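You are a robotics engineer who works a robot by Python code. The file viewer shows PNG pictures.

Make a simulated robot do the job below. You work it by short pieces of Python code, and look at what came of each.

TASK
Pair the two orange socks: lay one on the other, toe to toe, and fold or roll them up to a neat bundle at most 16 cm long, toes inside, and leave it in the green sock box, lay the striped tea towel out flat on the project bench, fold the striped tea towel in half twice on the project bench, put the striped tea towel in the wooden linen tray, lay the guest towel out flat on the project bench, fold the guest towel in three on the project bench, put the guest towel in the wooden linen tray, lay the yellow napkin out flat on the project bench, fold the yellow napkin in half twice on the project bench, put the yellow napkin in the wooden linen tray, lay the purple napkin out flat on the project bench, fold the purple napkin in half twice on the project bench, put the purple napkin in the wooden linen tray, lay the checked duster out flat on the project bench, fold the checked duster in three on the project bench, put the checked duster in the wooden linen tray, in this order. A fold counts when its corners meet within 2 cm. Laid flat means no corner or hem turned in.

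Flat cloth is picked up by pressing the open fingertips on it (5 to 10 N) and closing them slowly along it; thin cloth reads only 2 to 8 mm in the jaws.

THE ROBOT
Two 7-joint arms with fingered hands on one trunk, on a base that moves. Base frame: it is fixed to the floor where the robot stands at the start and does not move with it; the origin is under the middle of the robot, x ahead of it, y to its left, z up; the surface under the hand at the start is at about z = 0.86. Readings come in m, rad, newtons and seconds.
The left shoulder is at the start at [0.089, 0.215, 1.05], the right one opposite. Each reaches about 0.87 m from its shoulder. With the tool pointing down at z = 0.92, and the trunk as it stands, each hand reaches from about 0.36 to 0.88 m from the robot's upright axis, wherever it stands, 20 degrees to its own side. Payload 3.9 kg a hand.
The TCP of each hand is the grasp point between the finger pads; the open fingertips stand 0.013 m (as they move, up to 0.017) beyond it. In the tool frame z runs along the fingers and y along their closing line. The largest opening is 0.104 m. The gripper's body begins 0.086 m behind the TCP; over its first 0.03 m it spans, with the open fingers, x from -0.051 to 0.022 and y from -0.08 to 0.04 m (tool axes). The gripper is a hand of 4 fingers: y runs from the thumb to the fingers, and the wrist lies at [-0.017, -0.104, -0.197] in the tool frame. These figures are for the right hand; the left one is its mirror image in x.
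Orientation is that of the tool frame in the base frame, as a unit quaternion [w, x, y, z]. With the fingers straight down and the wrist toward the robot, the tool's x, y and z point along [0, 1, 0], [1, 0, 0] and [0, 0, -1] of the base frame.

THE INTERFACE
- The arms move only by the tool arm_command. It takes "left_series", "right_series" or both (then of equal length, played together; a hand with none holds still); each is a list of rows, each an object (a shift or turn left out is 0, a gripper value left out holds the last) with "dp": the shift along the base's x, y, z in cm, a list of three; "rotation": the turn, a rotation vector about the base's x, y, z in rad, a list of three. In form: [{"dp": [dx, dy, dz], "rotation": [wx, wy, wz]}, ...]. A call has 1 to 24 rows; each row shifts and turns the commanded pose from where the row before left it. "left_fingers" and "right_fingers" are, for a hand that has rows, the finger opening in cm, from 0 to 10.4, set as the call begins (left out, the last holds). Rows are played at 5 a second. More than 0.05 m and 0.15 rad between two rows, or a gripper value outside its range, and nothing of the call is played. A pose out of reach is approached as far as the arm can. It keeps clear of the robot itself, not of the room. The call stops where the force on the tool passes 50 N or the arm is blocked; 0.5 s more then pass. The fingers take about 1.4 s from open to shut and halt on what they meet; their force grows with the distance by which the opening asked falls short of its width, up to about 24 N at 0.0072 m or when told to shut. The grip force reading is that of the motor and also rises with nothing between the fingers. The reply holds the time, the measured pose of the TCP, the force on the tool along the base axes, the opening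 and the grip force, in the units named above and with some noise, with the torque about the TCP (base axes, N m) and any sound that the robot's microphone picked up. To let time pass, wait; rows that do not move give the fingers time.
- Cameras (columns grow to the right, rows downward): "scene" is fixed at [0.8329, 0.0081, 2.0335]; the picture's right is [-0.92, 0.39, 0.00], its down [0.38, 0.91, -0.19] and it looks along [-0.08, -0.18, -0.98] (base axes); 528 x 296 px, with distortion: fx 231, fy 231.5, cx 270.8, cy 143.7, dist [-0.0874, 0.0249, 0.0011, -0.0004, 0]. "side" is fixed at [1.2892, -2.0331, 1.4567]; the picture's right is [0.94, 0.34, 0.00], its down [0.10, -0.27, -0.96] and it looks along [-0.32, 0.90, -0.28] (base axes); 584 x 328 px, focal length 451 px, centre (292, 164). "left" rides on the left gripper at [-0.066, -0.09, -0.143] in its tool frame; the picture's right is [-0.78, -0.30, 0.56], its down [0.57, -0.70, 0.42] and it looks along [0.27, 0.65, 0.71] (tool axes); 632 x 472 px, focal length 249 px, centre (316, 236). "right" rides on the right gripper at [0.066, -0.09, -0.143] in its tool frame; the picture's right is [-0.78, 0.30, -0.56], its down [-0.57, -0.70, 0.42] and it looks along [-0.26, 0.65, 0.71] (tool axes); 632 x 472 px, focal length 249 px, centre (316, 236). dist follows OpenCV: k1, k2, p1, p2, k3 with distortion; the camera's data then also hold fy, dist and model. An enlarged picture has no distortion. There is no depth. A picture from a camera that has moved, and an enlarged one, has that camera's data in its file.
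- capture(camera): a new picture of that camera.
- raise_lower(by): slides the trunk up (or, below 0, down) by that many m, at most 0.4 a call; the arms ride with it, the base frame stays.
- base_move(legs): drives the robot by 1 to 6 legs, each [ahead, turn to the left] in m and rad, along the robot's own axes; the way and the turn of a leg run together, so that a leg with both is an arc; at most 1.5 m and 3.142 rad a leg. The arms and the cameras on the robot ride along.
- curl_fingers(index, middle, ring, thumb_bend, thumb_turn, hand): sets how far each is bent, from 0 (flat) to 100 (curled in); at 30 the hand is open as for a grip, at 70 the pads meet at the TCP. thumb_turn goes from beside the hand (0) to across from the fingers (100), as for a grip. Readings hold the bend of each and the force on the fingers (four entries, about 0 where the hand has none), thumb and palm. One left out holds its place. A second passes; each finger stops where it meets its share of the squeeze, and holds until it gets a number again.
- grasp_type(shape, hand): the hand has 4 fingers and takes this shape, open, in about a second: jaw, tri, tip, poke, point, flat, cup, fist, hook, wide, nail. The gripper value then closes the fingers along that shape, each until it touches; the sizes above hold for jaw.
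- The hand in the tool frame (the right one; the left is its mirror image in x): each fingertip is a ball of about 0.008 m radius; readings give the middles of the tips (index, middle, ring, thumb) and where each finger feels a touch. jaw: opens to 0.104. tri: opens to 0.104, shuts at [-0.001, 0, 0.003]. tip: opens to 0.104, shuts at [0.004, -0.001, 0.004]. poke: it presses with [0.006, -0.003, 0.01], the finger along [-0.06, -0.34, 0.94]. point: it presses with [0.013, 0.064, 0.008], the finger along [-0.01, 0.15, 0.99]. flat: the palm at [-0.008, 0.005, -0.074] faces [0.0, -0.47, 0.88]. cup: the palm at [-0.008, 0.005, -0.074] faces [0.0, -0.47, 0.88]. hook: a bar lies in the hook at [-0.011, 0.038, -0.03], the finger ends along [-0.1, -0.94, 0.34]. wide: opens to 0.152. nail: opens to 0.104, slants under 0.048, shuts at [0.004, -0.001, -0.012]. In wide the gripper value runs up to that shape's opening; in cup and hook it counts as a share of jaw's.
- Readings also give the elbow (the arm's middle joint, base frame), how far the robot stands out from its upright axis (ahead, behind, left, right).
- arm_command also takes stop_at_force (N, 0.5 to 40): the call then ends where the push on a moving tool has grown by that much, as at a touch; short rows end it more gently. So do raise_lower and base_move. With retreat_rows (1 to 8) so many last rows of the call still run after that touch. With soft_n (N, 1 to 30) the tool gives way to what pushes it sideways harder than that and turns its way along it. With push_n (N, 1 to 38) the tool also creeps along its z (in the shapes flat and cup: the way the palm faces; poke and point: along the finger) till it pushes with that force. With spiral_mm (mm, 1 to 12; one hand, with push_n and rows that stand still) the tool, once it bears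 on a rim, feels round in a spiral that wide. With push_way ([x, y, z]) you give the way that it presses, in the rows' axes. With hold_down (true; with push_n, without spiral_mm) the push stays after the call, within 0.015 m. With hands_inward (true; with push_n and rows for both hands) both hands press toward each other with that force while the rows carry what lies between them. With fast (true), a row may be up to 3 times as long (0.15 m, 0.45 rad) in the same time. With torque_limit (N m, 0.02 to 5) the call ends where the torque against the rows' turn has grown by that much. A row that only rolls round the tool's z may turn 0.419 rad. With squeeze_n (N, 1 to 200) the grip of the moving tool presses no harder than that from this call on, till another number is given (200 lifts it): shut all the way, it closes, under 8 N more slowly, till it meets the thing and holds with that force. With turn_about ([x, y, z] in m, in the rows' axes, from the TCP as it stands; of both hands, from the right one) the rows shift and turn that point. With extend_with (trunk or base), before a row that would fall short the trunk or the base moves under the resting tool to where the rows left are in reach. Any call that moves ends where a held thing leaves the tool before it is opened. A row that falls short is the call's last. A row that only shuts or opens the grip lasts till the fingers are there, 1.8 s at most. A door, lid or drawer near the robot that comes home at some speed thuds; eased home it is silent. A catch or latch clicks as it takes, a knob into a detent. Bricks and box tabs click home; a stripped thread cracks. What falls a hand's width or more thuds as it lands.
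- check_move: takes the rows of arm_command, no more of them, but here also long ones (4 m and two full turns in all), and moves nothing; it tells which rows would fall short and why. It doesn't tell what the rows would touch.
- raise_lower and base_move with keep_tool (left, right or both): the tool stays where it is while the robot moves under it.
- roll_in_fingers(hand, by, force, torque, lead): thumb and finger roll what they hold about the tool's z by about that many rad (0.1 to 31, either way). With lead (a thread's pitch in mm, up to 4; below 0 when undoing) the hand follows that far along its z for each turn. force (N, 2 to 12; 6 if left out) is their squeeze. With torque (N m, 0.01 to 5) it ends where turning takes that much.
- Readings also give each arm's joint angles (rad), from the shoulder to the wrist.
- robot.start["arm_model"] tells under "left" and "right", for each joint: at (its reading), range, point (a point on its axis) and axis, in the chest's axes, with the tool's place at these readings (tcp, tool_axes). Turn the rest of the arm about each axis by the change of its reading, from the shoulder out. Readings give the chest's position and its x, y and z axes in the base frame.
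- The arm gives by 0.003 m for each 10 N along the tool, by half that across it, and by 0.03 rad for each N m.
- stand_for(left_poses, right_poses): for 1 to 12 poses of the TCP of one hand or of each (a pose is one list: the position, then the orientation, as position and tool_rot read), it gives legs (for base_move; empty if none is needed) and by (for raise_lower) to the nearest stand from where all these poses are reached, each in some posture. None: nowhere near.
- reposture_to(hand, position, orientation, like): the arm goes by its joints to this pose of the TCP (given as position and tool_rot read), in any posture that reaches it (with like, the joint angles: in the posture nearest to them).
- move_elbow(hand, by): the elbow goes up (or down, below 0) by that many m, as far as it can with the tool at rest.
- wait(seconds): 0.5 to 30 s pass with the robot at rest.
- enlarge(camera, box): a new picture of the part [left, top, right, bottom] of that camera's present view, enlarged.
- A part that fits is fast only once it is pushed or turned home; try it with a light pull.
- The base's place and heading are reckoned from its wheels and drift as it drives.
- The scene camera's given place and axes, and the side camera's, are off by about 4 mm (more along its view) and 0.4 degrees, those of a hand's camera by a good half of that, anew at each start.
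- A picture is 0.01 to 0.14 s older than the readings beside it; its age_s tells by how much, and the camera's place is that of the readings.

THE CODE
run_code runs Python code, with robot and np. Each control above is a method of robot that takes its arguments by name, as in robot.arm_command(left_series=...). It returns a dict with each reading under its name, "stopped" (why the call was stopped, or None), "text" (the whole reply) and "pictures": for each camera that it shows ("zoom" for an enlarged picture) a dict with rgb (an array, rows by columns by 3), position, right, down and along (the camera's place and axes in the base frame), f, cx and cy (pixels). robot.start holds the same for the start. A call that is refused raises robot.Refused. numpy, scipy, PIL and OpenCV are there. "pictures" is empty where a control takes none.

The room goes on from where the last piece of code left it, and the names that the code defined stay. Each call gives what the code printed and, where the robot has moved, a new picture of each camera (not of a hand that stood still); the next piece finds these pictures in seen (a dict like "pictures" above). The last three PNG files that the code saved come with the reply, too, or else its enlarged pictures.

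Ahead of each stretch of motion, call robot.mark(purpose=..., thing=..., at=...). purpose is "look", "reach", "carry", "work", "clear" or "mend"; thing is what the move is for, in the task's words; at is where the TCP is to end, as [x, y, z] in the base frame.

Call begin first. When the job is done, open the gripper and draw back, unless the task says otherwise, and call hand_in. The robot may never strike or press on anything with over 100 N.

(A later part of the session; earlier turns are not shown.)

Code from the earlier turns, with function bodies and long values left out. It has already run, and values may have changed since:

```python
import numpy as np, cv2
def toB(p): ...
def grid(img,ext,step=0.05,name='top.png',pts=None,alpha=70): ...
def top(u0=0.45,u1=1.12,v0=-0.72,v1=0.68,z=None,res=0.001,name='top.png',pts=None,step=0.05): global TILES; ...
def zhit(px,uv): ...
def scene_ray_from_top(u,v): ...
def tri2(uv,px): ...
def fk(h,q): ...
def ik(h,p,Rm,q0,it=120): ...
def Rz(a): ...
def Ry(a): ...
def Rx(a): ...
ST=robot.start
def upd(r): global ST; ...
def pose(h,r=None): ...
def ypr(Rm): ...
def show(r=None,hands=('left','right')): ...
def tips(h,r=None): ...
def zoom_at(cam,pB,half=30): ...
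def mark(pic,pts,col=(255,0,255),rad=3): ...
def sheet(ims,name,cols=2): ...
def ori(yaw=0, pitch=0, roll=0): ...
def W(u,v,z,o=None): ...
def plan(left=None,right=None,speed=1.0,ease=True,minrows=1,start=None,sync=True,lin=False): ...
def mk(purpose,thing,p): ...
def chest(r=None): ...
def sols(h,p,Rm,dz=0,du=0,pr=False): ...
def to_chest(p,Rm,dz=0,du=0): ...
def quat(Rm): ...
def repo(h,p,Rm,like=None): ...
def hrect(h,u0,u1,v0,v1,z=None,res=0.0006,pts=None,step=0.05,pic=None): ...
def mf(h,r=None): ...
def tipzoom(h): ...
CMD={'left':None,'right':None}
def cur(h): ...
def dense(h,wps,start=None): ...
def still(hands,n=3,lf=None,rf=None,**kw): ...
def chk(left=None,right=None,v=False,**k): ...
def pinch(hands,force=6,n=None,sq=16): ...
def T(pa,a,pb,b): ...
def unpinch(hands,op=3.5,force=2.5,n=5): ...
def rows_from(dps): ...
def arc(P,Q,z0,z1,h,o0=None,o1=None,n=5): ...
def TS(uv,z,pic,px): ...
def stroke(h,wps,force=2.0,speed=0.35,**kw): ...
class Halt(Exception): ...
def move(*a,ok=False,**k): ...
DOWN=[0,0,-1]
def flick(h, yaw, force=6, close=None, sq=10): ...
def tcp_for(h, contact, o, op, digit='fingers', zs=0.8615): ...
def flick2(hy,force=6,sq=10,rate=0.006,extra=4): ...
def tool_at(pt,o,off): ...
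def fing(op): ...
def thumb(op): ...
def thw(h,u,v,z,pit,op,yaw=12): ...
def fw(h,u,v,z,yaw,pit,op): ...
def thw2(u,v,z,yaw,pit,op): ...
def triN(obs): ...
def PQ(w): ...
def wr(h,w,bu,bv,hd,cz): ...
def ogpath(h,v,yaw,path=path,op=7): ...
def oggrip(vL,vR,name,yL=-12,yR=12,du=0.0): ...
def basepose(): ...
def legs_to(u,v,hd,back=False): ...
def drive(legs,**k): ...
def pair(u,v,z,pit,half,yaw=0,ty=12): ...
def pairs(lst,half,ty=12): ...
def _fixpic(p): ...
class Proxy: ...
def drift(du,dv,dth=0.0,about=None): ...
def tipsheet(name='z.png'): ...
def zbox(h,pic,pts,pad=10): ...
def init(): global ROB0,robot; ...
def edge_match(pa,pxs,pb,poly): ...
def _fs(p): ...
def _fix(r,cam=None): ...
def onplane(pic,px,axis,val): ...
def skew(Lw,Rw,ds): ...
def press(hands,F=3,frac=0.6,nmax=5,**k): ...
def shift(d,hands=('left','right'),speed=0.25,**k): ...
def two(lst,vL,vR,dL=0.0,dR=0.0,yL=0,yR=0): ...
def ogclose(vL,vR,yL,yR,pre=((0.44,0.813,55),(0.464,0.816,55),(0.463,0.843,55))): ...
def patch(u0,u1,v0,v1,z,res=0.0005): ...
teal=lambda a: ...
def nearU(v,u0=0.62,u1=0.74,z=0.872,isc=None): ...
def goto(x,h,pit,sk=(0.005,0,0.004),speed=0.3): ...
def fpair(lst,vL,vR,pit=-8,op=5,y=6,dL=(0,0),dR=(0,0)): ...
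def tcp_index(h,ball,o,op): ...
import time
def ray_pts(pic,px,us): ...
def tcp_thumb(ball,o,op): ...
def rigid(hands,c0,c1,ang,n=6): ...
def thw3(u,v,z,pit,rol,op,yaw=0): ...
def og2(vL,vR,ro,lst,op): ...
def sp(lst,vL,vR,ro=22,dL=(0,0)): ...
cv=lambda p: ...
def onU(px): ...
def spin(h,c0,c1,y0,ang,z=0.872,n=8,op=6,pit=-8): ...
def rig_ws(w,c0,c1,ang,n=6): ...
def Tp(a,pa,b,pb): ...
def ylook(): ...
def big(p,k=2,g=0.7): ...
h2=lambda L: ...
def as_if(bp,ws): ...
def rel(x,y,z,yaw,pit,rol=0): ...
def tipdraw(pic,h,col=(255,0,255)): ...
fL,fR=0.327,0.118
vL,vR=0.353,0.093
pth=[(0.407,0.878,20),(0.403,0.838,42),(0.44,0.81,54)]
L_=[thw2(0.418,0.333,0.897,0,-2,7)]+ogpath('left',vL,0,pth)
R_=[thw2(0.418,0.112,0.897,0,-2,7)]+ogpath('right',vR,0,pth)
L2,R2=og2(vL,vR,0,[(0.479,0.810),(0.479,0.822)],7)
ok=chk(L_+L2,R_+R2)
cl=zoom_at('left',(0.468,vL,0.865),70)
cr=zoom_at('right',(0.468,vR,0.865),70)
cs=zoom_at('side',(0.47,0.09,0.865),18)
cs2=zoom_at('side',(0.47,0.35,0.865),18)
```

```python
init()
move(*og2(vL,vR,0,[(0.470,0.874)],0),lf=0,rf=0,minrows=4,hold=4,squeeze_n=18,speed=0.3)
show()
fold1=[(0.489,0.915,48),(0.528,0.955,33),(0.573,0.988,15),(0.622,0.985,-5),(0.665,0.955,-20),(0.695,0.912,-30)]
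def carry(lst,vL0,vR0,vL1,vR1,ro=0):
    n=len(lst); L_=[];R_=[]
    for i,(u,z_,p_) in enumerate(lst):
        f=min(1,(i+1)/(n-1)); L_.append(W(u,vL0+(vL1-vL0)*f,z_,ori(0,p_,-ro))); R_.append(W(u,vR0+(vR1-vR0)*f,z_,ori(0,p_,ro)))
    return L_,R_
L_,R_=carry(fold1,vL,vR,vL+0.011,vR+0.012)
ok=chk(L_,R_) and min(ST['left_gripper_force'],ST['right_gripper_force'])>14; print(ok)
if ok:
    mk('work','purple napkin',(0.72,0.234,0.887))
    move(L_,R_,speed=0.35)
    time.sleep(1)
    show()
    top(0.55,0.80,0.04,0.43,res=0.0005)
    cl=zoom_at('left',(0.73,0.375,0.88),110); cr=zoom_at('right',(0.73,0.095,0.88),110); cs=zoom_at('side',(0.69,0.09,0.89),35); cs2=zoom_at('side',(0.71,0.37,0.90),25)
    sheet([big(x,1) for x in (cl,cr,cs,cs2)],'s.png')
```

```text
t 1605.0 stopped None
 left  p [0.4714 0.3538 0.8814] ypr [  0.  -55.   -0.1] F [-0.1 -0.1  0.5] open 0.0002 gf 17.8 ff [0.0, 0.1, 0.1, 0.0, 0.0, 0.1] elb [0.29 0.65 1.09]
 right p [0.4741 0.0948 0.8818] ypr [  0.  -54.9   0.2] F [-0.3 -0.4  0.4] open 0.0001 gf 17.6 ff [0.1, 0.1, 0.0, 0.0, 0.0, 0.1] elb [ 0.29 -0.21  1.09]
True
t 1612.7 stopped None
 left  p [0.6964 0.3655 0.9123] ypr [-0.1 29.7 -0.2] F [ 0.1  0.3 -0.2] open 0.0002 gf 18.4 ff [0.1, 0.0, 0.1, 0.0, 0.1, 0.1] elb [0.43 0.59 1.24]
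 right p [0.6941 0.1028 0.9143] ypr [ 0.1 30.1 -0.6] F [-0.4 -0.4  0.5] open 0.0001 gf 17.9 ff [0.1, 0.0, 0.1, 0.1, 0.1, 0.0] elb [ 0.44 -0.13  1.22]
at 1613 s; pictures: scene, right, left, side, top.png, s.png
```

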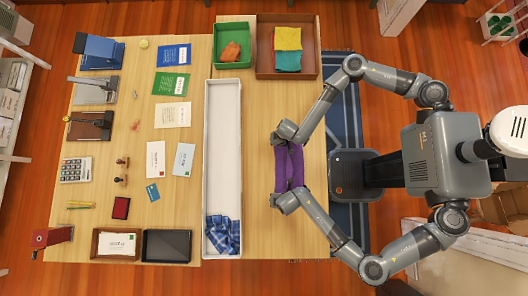

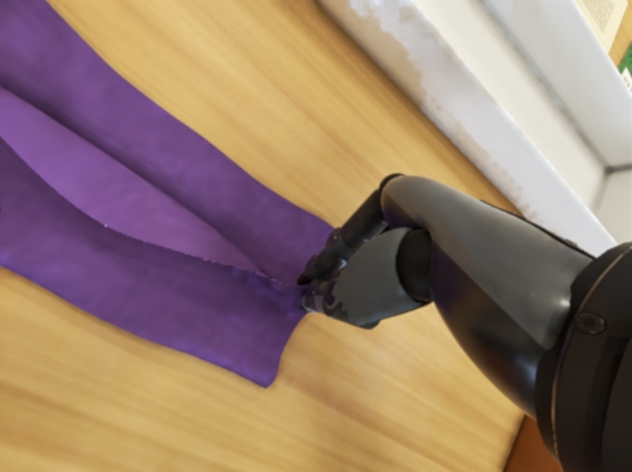

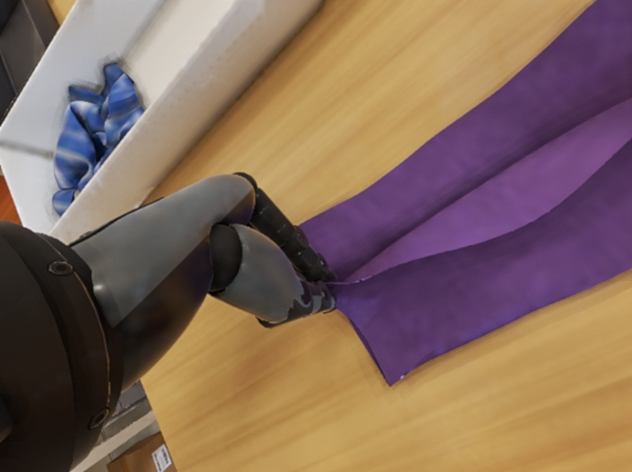

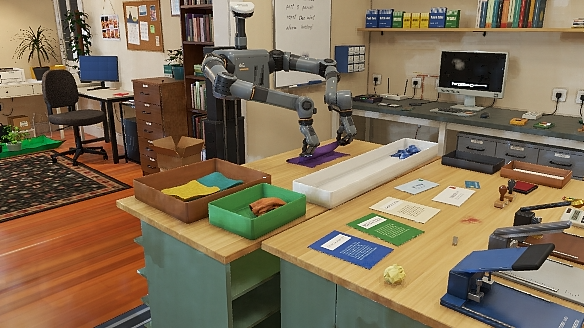

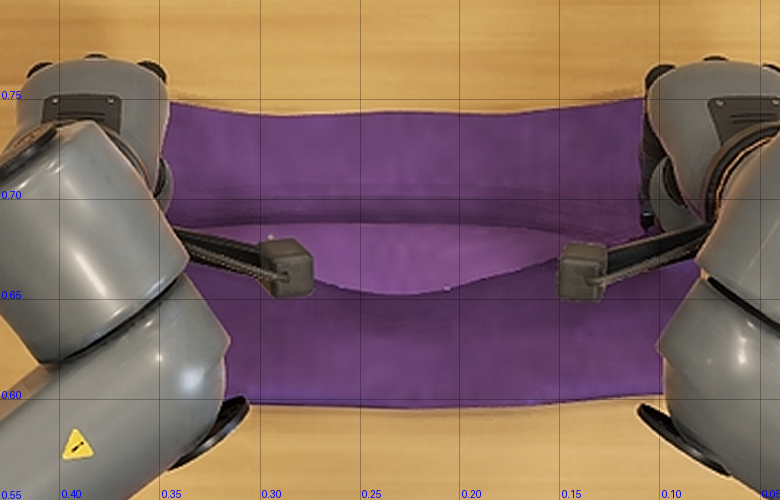

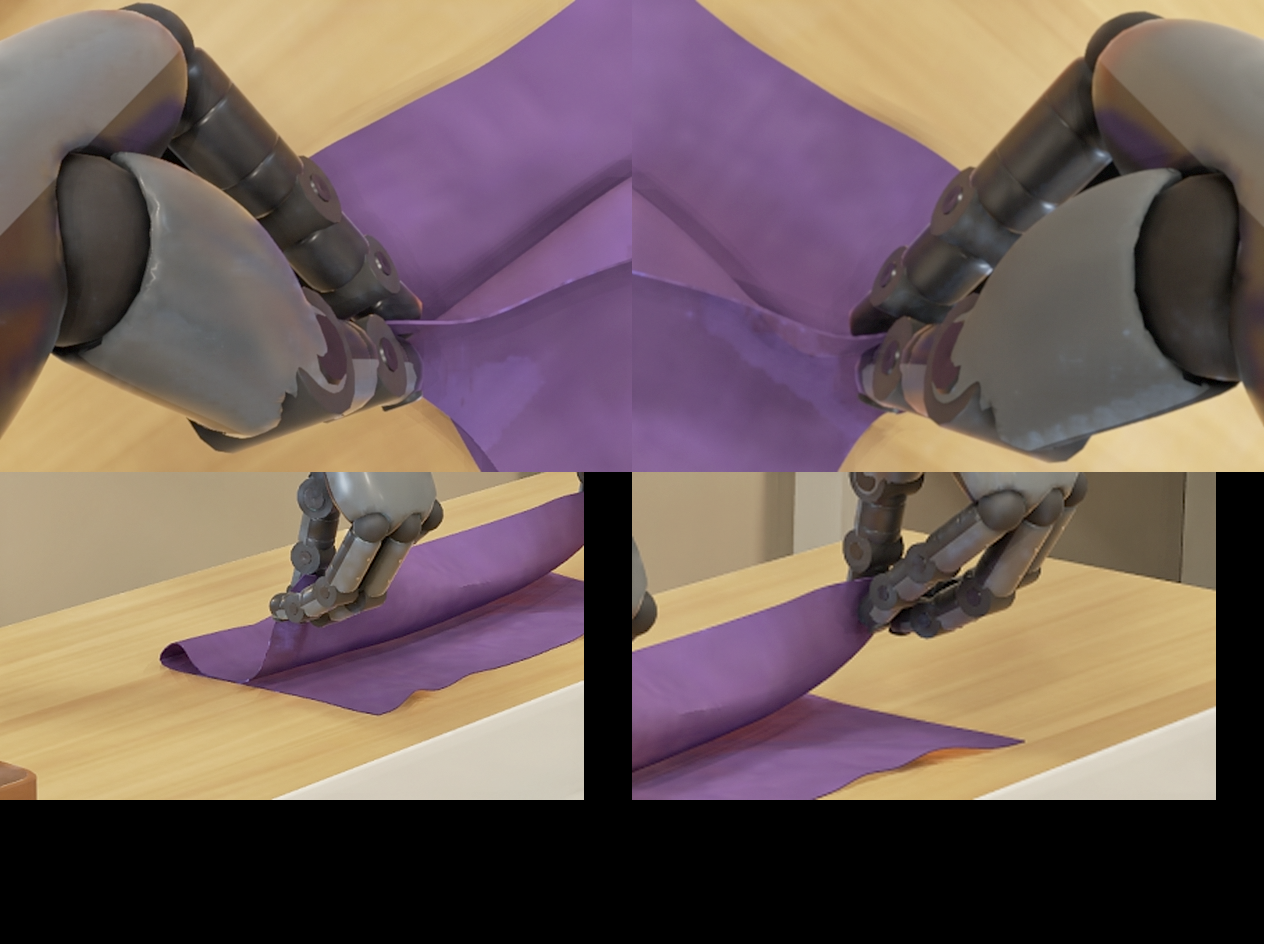

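```python
init()
L_,R_=two([(0.713,0.898,-37),(0.725,0.886,-41)],0.367,0.1065)
ok=chk(L_,R_); print(ok)
if ok:
    move(L_,R_,speed=0.25)
    time.sleep(1)
    show()
    top(0.55,0.80,0.04,0.43,res=0.0005)
    cl=zoom_at('left',(0.73,0.375,0.88),110); cr=zoom_at('right',(0.73,0.095,0.88),110); cs=zoom_at('side',(0.70,0.09,0.88),28); cs2=zoom_at('side',(0.73,0.37,0.88),20)
    sheet([big(x,1) for x in (cl,cr,cs,cs2)],'s.png')
```

```text
True
t 1614.9 stopped None
 left  p [0.7239 0.3653 0.8867] ypr [ 0.2 41.2 -0.1] F [-0.6  0.1 -0.9] open 0.0002 gf 18.0 ff [0.0, 0.0, 0.1, 0.0, 0.0, 0.0] elb [0.46 0.5  1.21]
 right p [0.7254 0.1081 0.8856] ypr [ 0.2 41.   0.4] F [-0.   0.3 -0.5] open 0.0001 gf 18.1 ff [0.1, 0.0, 0.0, 0.0, 0.0, 0.1] elb [ 0.46 -0.05  1.2 ]
at 1615 s; pictures: scene, right, left, side, top.png, s.png
```

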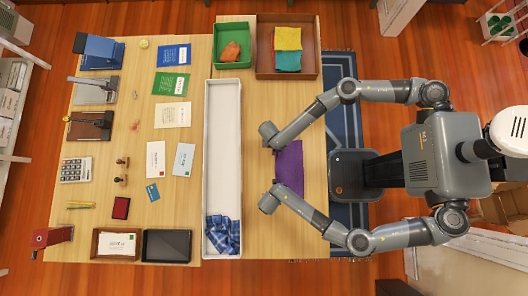

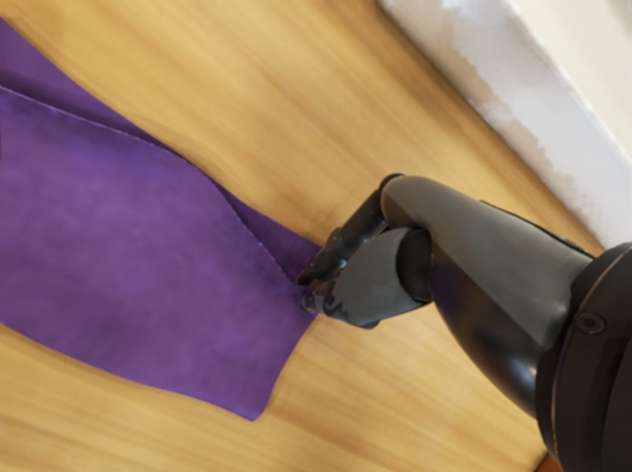

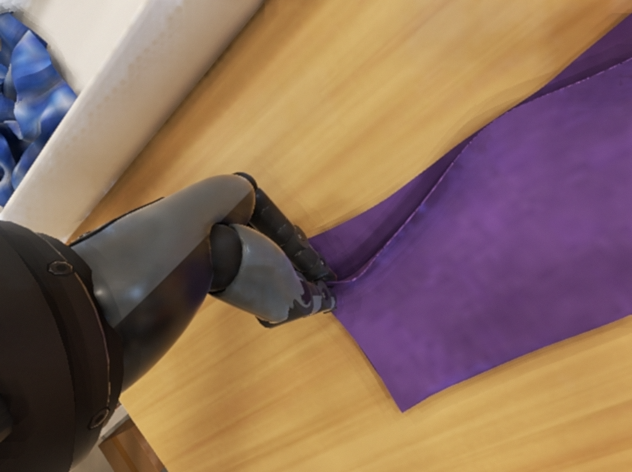

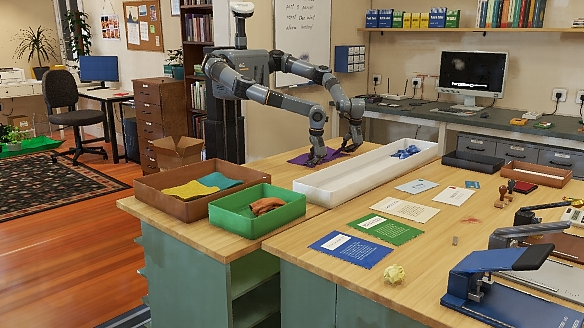

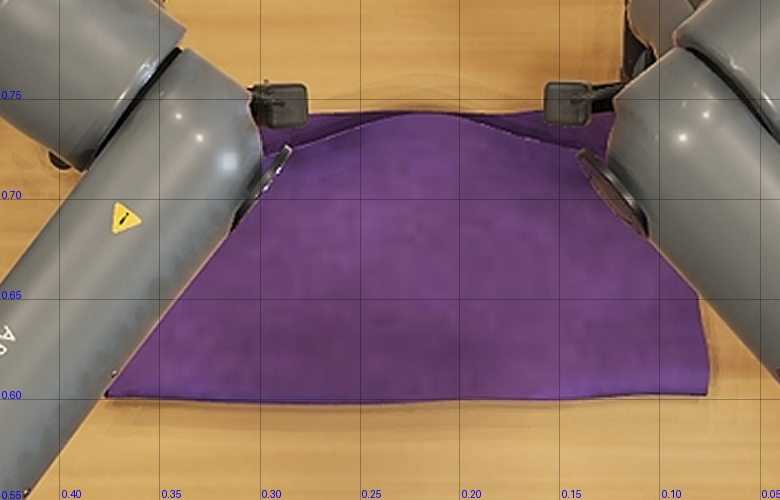

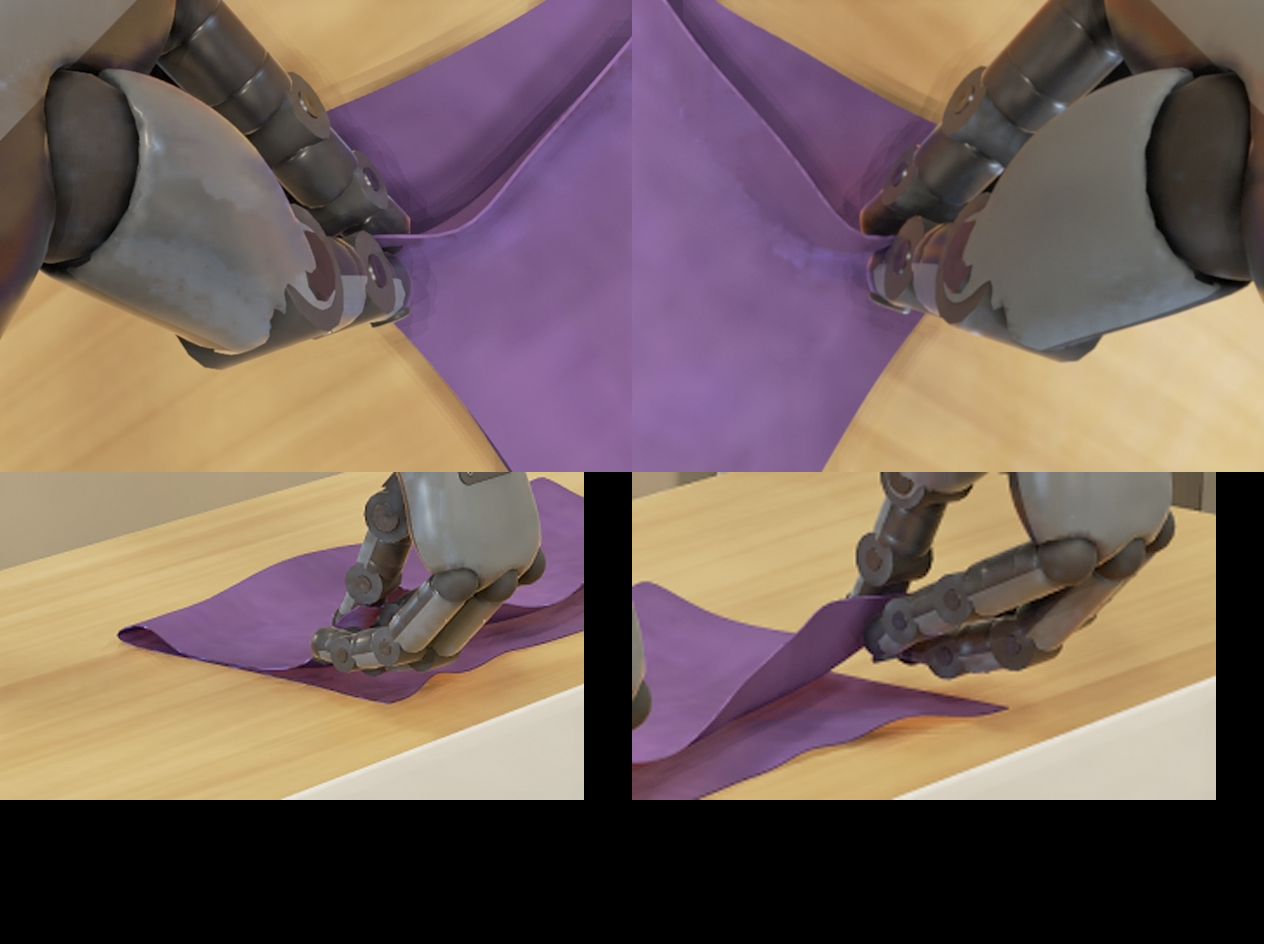

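```python
init()
mk('clear','purple napkin',(0.76,0.236,0.95))
move(*two([(0.727,0.892,-41)],0.367,0.1065),lf=2.4,rf=2.4,minrows=4,speed=0.25)
move(*two([(0.748,0.893,-40),(0.768,0.902,-36),(0.765,0.945,-20),(0.70,0.975,-8)],0.367,0.1065),speed=0.35)
time.sleep(1)
show()
top(0.55,0.80,0.04,0.43,res=0.0005)
cl=zoom_at('left',(0.745,0.38,0.865),50); cr=zoom_at('right',(0.745,0.09,0.865),50); cs=zoom_at('side',(0.70,0.09,0.87),28); cs2=zoom_at('side',(0.73,0.37,0.87),20)
sheet([big(x,1) for x in (cl,cr,cs,cs2)],'s.png')
```

```text
t 1620.0 stopped None
 left  p [0.6991 0.3675 0.9726] ypr [-0.1  8.   0.5] F [-1.  -0.6 -0.1] open 0.0246 gf 0.1 ff [0.1, 0.1, 0.1, 0.0, 0.0, 0.0] elb [0.4  0.64 1.27]
 right p [0.7017 0.1049 0.9769] ypr [-0.5  8.  -0.2] F [ 0.4  0.2 -0.2] open 0.0247 gf 0.1 ff [0.0, 0.0, 0.1, 0.0, 0.0, 0.0] elb [ 0.41 -0.18  1.25]
at 1620 s; pictures: scene, right, left, side, top.png, s.png
```

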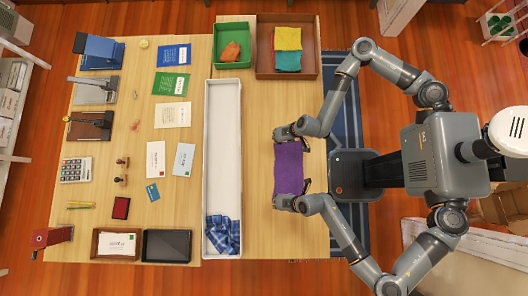

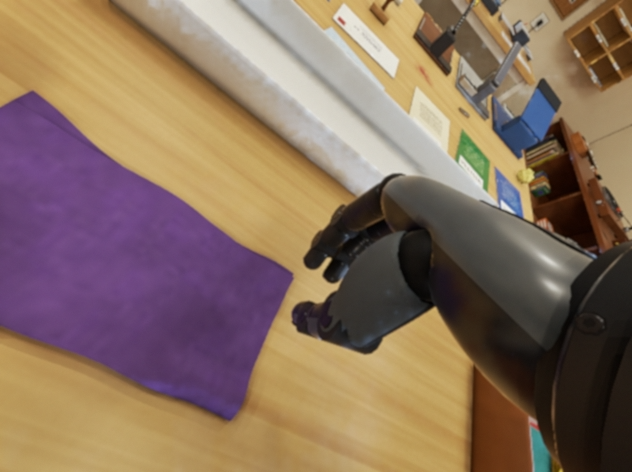

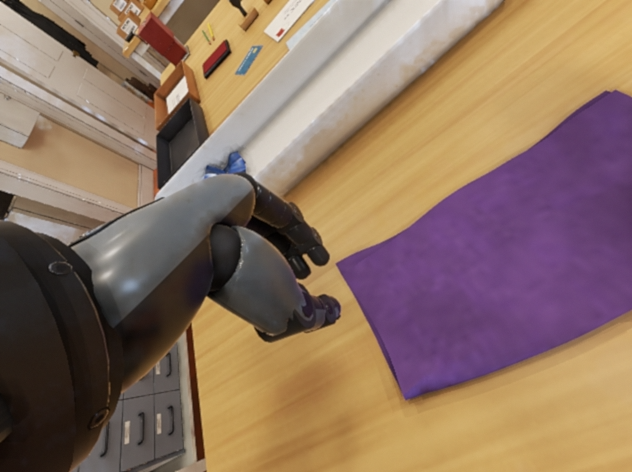

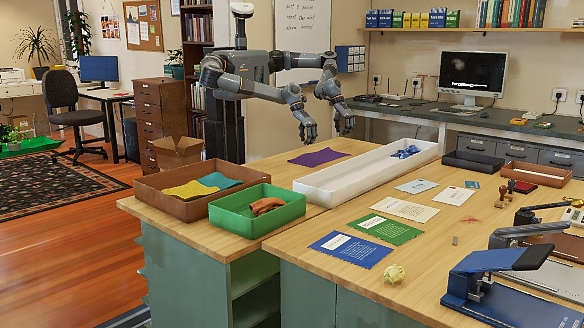

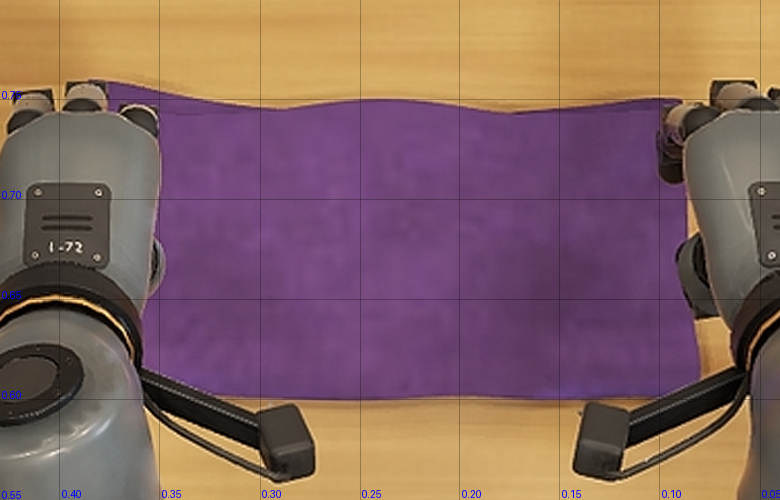

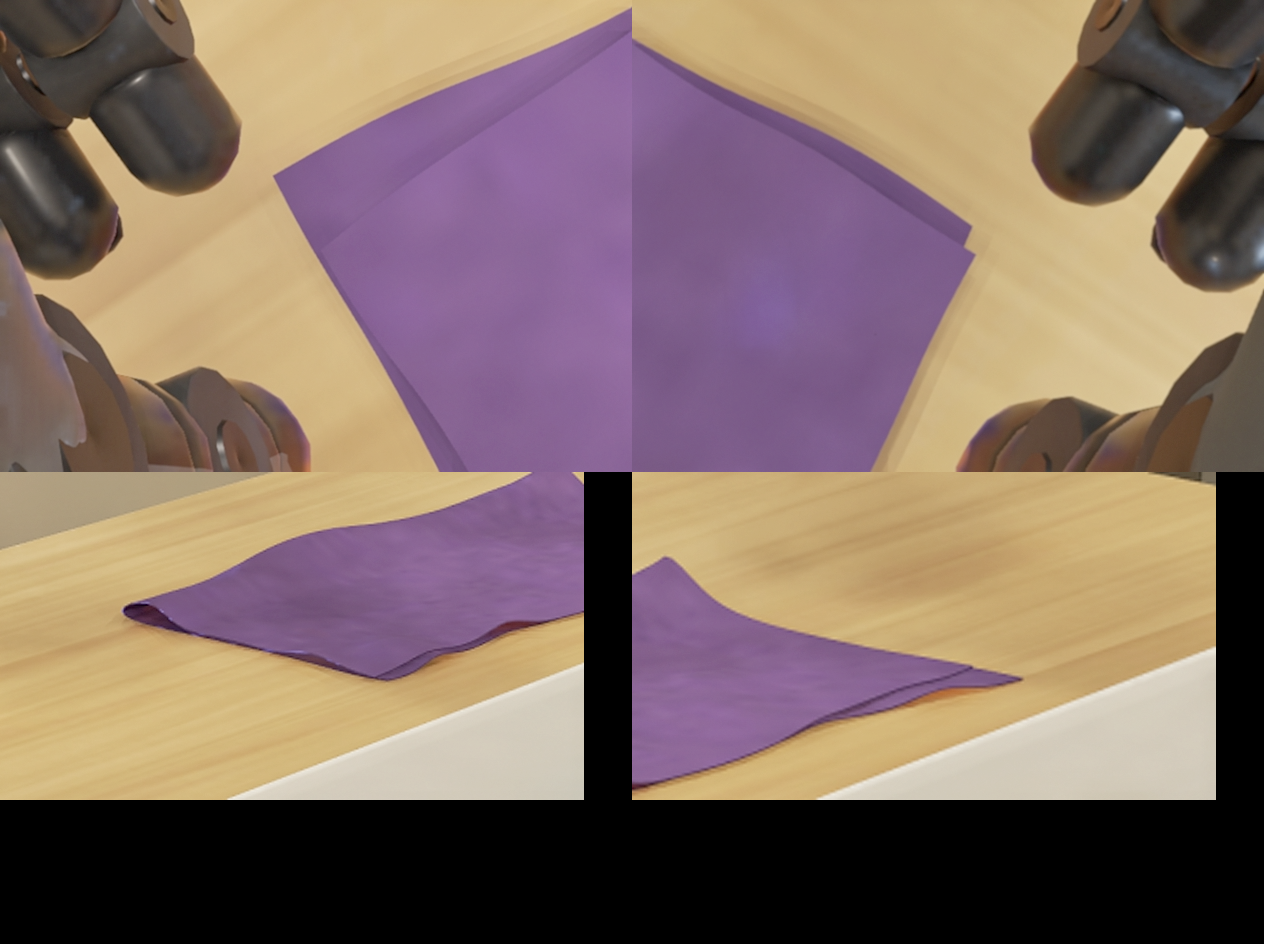

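```python
init()
for nm,pic,pb,pt in (('L',cl,(273,175),(321,249)),('R',cr,(340,227),(344,254))):
    b_=onplane(pic,pb,2,0.861); t_=onplane(pic,pt,2,0.864); print(nm,b_,t_,np.round(np.linalg.norm(b_-t_),4))
print(T(cl,(273,175),cs2,(391,207)),T(cl,(321,249),cs2,(341,195)))
pl=robot.capture(camera='left')['pictures']['left']; pr=robot.capture(camera='right')['pictures']['right']
print(onplane(pl,(406,399),2,0.868),onplane(pr,(231,420),2,0.866))
```

```text
L [0.764 0.383 0.861] [0.744 0.38  0.864] 0.0204
R [0.751 0.087 0.861] [0.746 0.085 0.864] 0.0062
(array([0.762, 0.382, 0.864]), np.float64(0.0007)) (array([0.743, 0.38 , 0.865]), np.float64(0.001))
[0.613 0.38  0.868] [0.601 0.081 0.866]
at 1620 s; pictures: none, as the robot has not moved
```

```python
init()
cl2=zoom_at('left',(0.635,0.375,0.87),60); cs3=zoom_at('side',(0.66,0.36,0.87),24); cr2=zoom_at('right',(0.635,0.36,0.87),60)
sheet([big(x,1) for x in (cl2,cs3,cr2)],'s.png')
print([onplane(cs3,px,1,0.38) for px in [(0,0)]])
```

```text
[array([0.482, 0.38 , 0.912])]
at 1620 s; pictures: s.png
```

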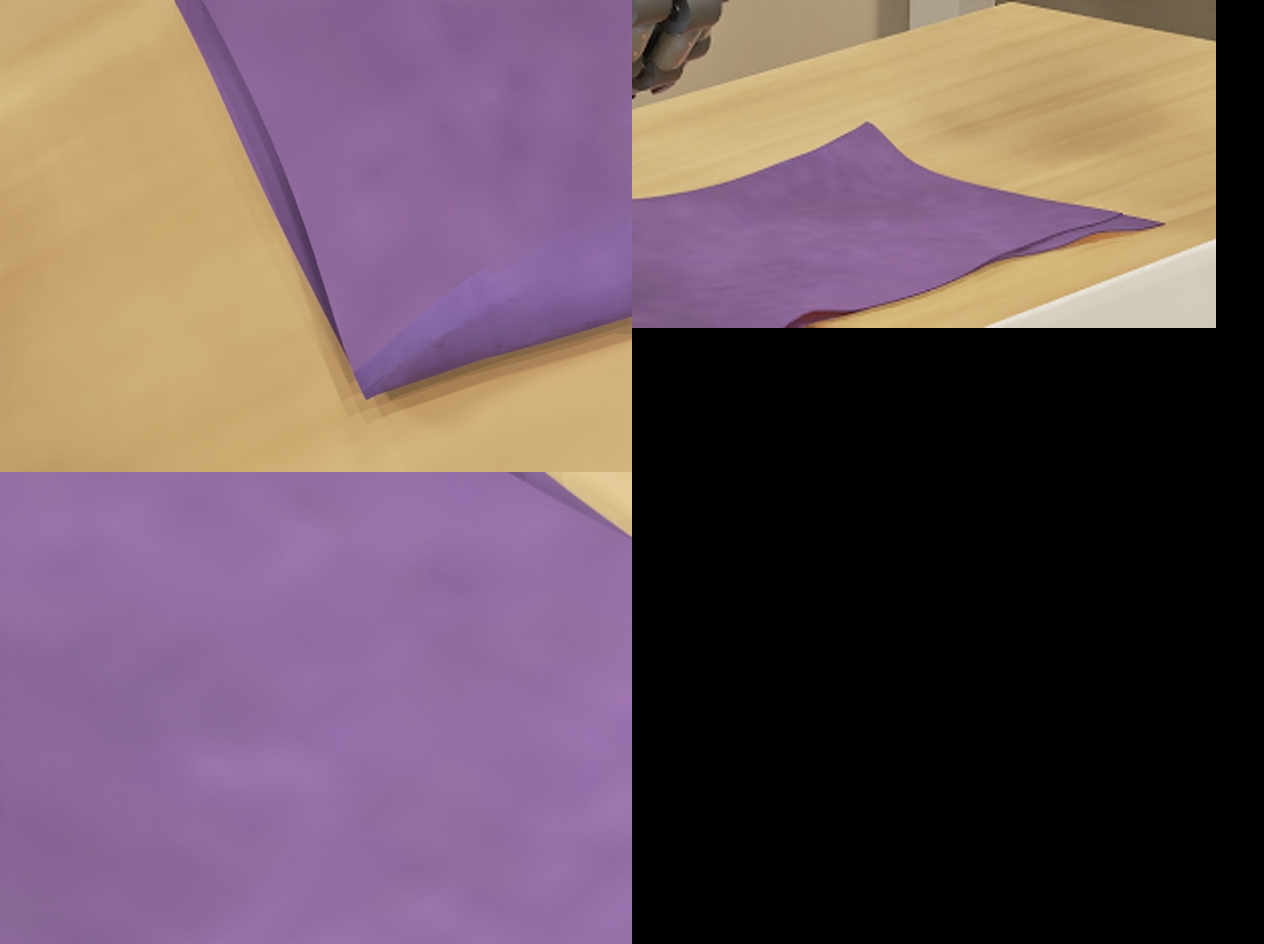

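```python
init()
print(T(cl2,(366,399),cs3,(235,122)),T(cl2,(355,375),cs3,(240,125)))
print(edge_match(cl2,[(366,399),(355,375),(330,300),(305,220),(270,130),(235,60),(205,0)],cs3,[(235,122),(241,125),(255,140),(280,162),(310,174),(380,190),(490,212)]))
print([onplane(cs3,px,1,0.379).tolist() for px in [(235,122),(241,125),(255,140),(280,162),(310,174),(380,190),(490,212)]])
print(edge_match(cl2,[(366,399),(420,378),(500,352),(630,318)],cs3,[(235,122),(210,138),(150,163),(90,185),(0,200)]))
```

```text
(array([0.613, 0.377, 0.881]), np.float64(0.0002)) (array([0.617, 0.377, 0.881]), np.float64(0.0003))
[[0.613 0.377 0.881]
 [0.617 0.377 0.881]
 [0.627 0.377 0.874]
 [0.639 0.375 0.869]
 [0.654 0.374 0.867]
 [0.667 0.374 0.867]
 [0.679 0.373 0.867]]
[[0.612, 0.379, 0.881], [0.615, 0.379, 0.88], [0.622, 0.379, 0.875], [0.636, 0.379, 0.868], [0.652, 0.379, 0.865], [0.687, 0.379, 0.865], [0.742, 0.379, 0.866]]
[[0.613 0.377 0.881]
 [0.613 0.368 0.879]
 [0.611 0.355 0.876]
 [0.608 0.336 0.873]]
at 1620 s; pictures: none, as the robot has not moved
```

```python
init()
ws=[fw('left',0.60,0.361,0.925,0,-10,4),fw('left',0.604,0.361,0.894,0,-12,4)]
ws2=[fw('left',0.619,0.361,0.885,0,-12,4),fw('left',0.632,0.361,0.873,0,-12,4)]
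Rw=[W(0.69,0.15,0.97,ori(15,-6)),fw('right',0.70,0.24,0.94,40,-8,4)]
ok=chk(ws,Rw); print(ok)
if ok:
    mk('mend','purple napkin',(0.605,0.361,0.878))
    move(ws,Rw,lf=4,rf=4,speed=0.45)
    move(ws2,None,speed=0.12)
    press(['left'],4,hold_down=True)
    print(np.round(tips('left'),3))
    cs3=zoom_at('side',(0.69,0.37,0.87),22); cr2=zoom_at('right',(0.69,0.37,0.87),90); cl=zoom_at('left',(0.70,0.37,0.865),120)
    sheet([big(x,1) for x in (cs3,cr2,cl)],'s.png')
```

```text
True
press [([0.6053, 0.3627, 0.878], 3.4)]
[[0.631 0.354 0.869]
 [0.63  0.373 0.869]
 [0.633 0.396 0.872]
 [0.577 0.363 0.881]]
at 1628 s; pictures: scene, right, left, side, s.png
```

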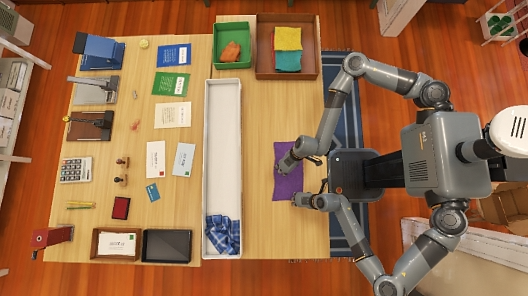

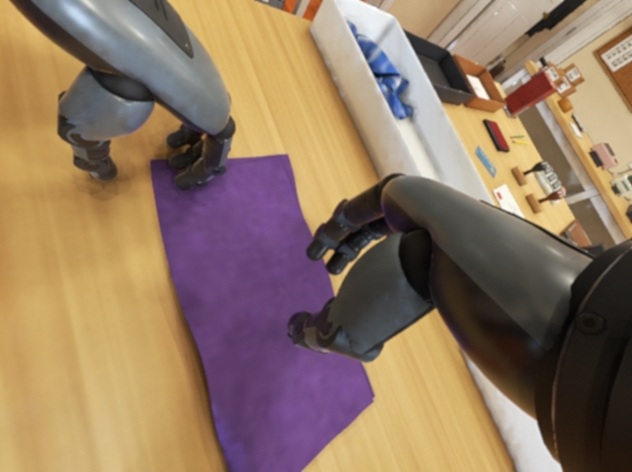

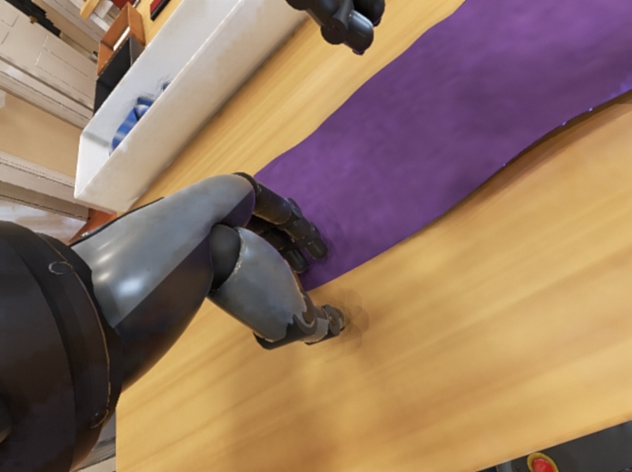

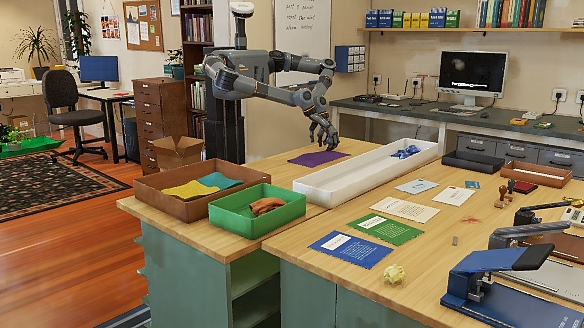

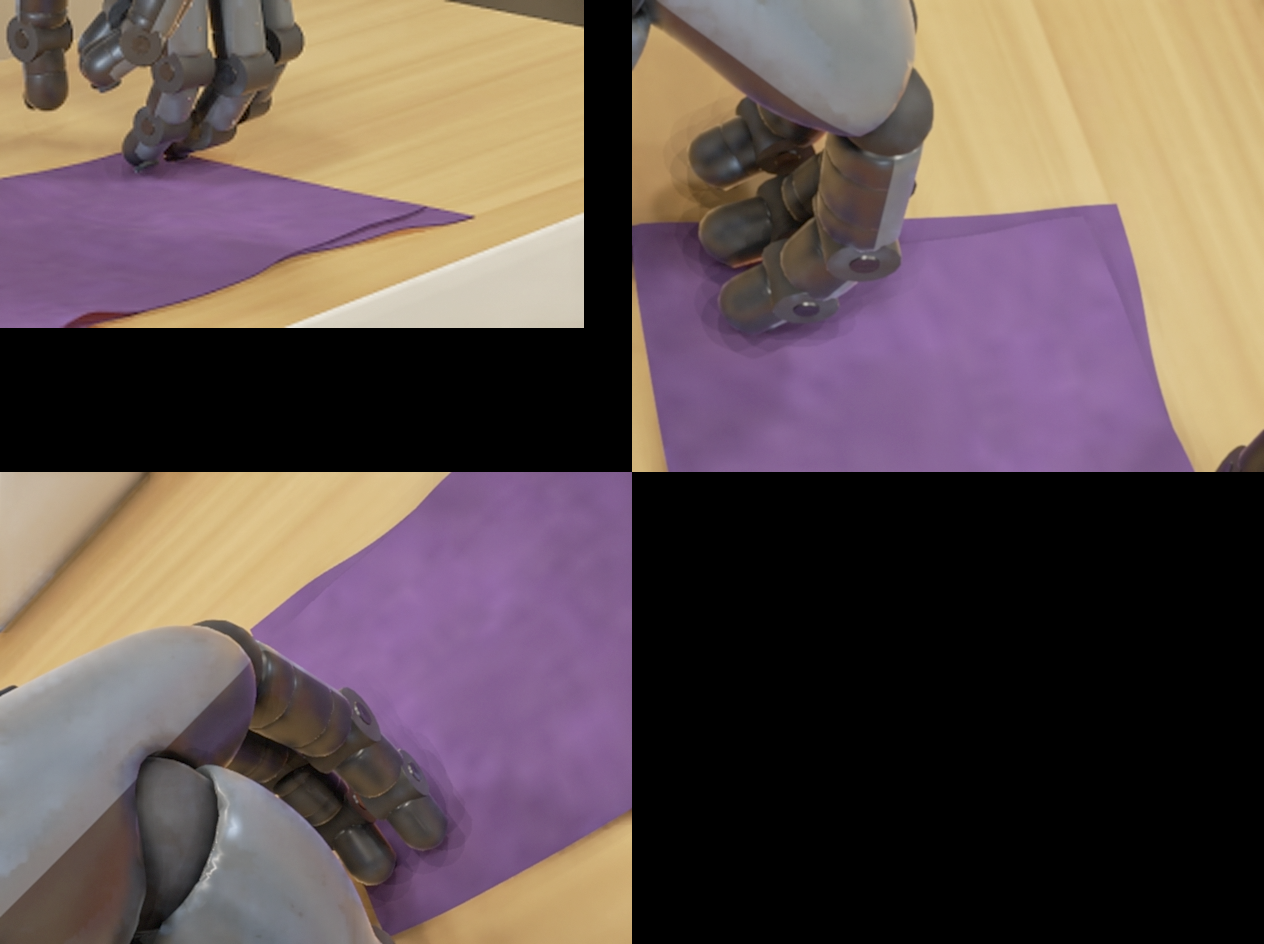

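```python
init()
print('bottom',T(cr2,(484,204),cs3,(474,217)),'top',T(cr2,(454,218),cs3,(428,207)))
print(onplane(cl,(392,463),2,0.863))
c4=zoom_at('right',(0.745,0.375,0.865),30); big(c4,1).save('s.png')
print(onplane(cr2,(484,204),2,0.862),onplane(cr2,(454,218),2,0.865),onplane(cr2,(2,224),2,0.863))
```

```text
bottom (array([0.759, 0.384, 0.863]), np.float64(0.0006)) top (array([0.743, 0.378, 0.865]), np.float64(0.0006))
[0.612 0.379 0.863]
[0.761 0.386 0.862] [0.744 0.378 0.865] [0.61  0.382 0.863]
at 1628 s; pictures: s.png
```

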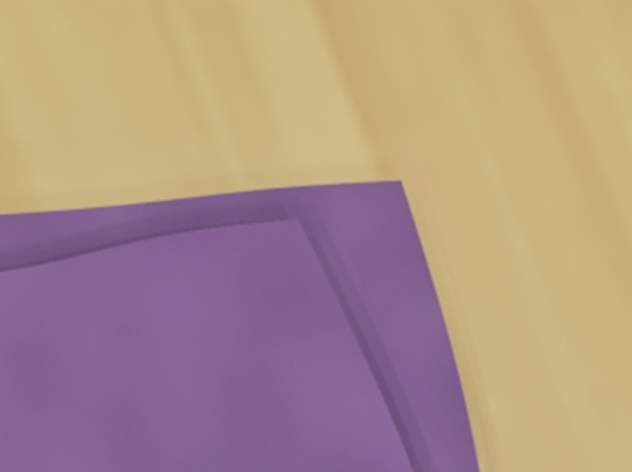

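```python
init()
for yaw in (65,75,85):
  for pit,op in ((-10,4),):
    ws=[fw('right',0.712,0.31,0.92,(yaw+40)/2,pit,op),fw('right',0.712,0.362,0.885,yaw,pit,op),fw('right',0.712,0.362,0.87,yaw,pit,op),fw('right',0.73,0.366,0.87,yaw,pit,op)]
    p,R=ws[2]; cam=p+R@np.array([0.066,-0.09,-0.143]); print(yaw,chk(None,ws),np.round(cam,3))
p,R=pose('left'); print(np.round(p+R@np.array([-0.066,-0.09,-0.143]),3),np.round(p+R@np.array([0.017,-0.104,-0.197]),3))
```

```text
65 True [0.613 0.307 1.035]
75 True [0.625 0.291 1.035]
85 True [0.638 0.276 1.035]
[0.545 0.298 1.036] [0.542 0.381 1.091]
at 1628 s; pictures: scene, side
```

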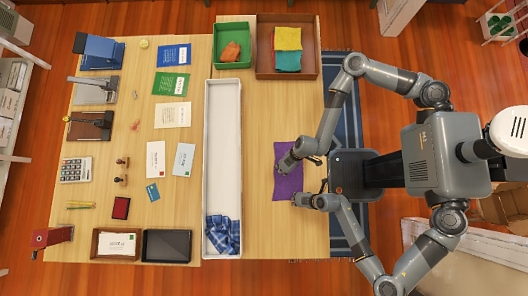

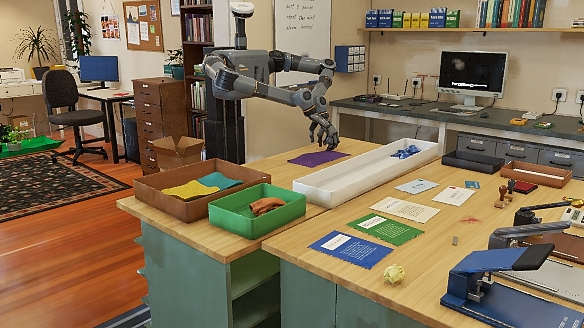

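```python
init()
press(['left'],7,hold_down=True)
ws=[fw('right',0.712,0.29,0.925,72,-10,4),fw('right',0.712,0.355,0.895,82,-10,4),fw('right',0.711,0.362,0.873,82,-10,4)]
ok=chk(None,ws); print(ok)
if ok:
    mk('mend','purple napkin',(0.722,0.335,0.878))
    move(None,ws,speed=0.4)
    press(['right'],2.0)
    shift((0.015,0.004,0),hands=['right'],speed=0.06,push_n=2.0,push_way=DOWN)
    CMD['right']=None
    show()
    cs3=zoom_at('side',(0.72,0.37,0.87),20); cr2=zoom_at('right',(0.735,0.375,0.865),90); cl=zoom_at('left',(0.72,0.37,0.865),120); cc=zoom_at('scene',(0.73,0.37,0.865),16)
    sheet([big(x,1) for x in (cs3,cr2,cl,cc)],'s.png')
```

```text
press [([0.6043, 0.3616, 0.879], 6.6)]
True
press [([0.7087, 0.3374, 0.88], 2.6)]
t 1638.2 stopped None
 left  p [0.6045 0.361  0.8791] ypr [-0.1 11.1 -0.5] F [ 1.3 -0.2  5.9] open 0.0398 gf 0.1 ff [0.0, 0.0, 0.0, 0.1, 0.0, 0.1] elb [0.38 0.65 1.23]
 right p [0.7252 0.3403 0.8785] ypr [82.2  9.7 -0. ] F [-2.6 -0.   3.6] open 0.0398 gf 0.0 ff [0.0, 0.0, 0.0, 0.0, 0.1, 0.0] elb [0.46 0.07 1.19]
at 1638 s; pictures: scene, right, side, s.png
```

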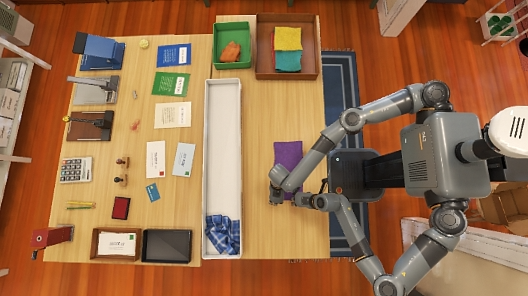

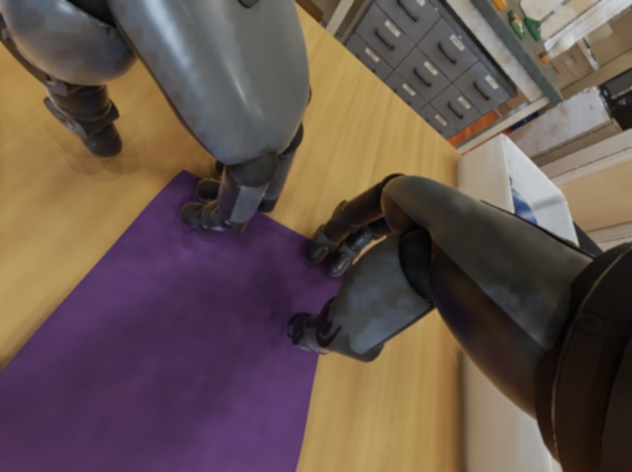

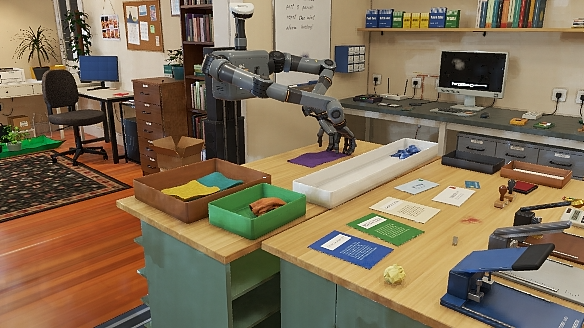

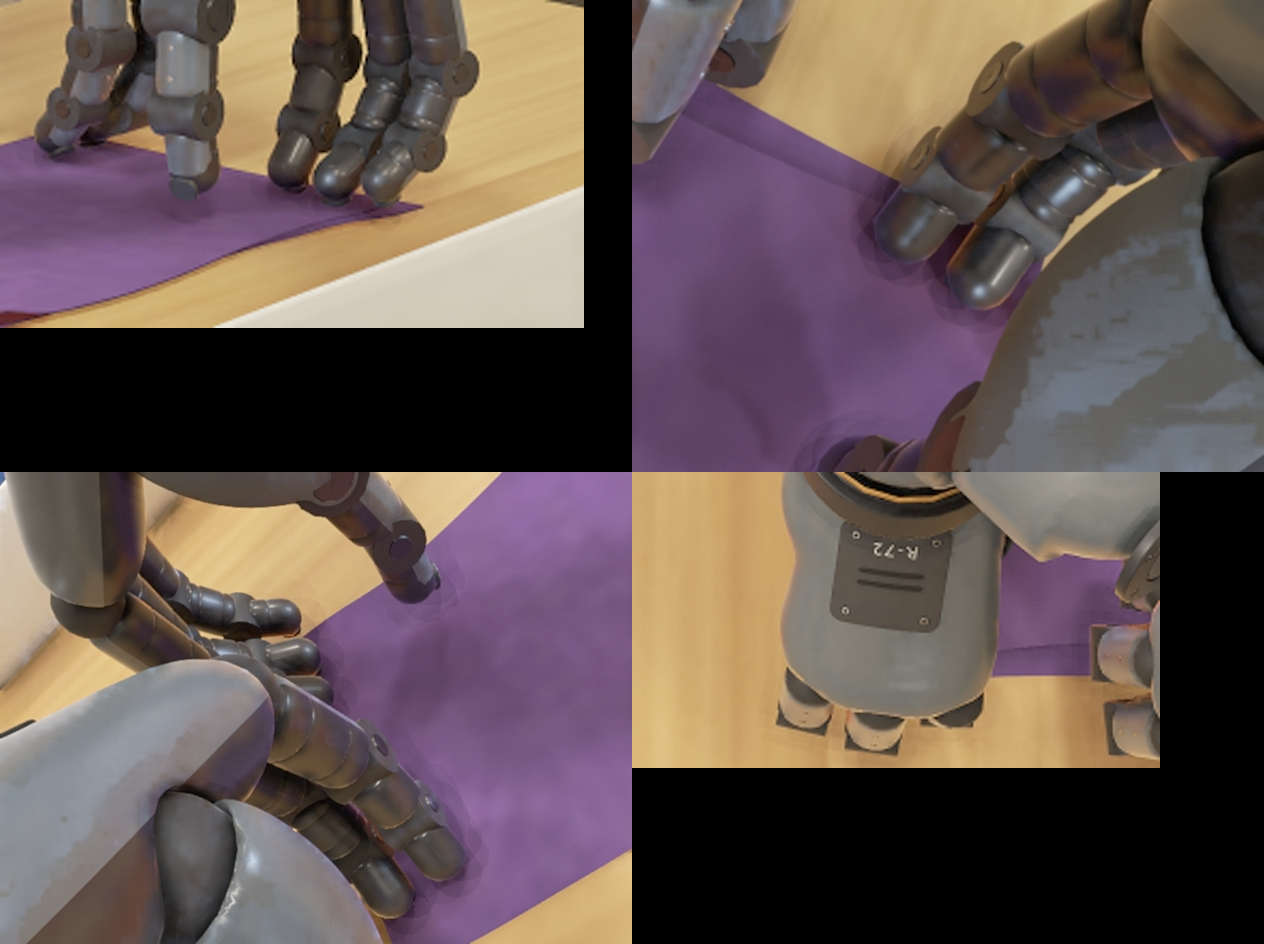

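```python
init()
p,R=pose('right')
ws=[W(p[0],p[1]-0.002,p[2]+0.025,R),fw('right',0.715,0.26,0.925,62,-10,4)]
move(None,ws,speed=0.4)
time.sleep(1)
cs3=zoom_at('side',(0.73,0.37,0.87),16); c4=zoom_at('right',(0.745,0.375,0.865),40)
sheet([big(x,1) for x in (cs3,c4)],'s.png')
top(0.55,0.80,0.04,0.43,res=0.0005)
```

```text
at 1641 s; pictures: scene, right, side, s.png, top.png
```

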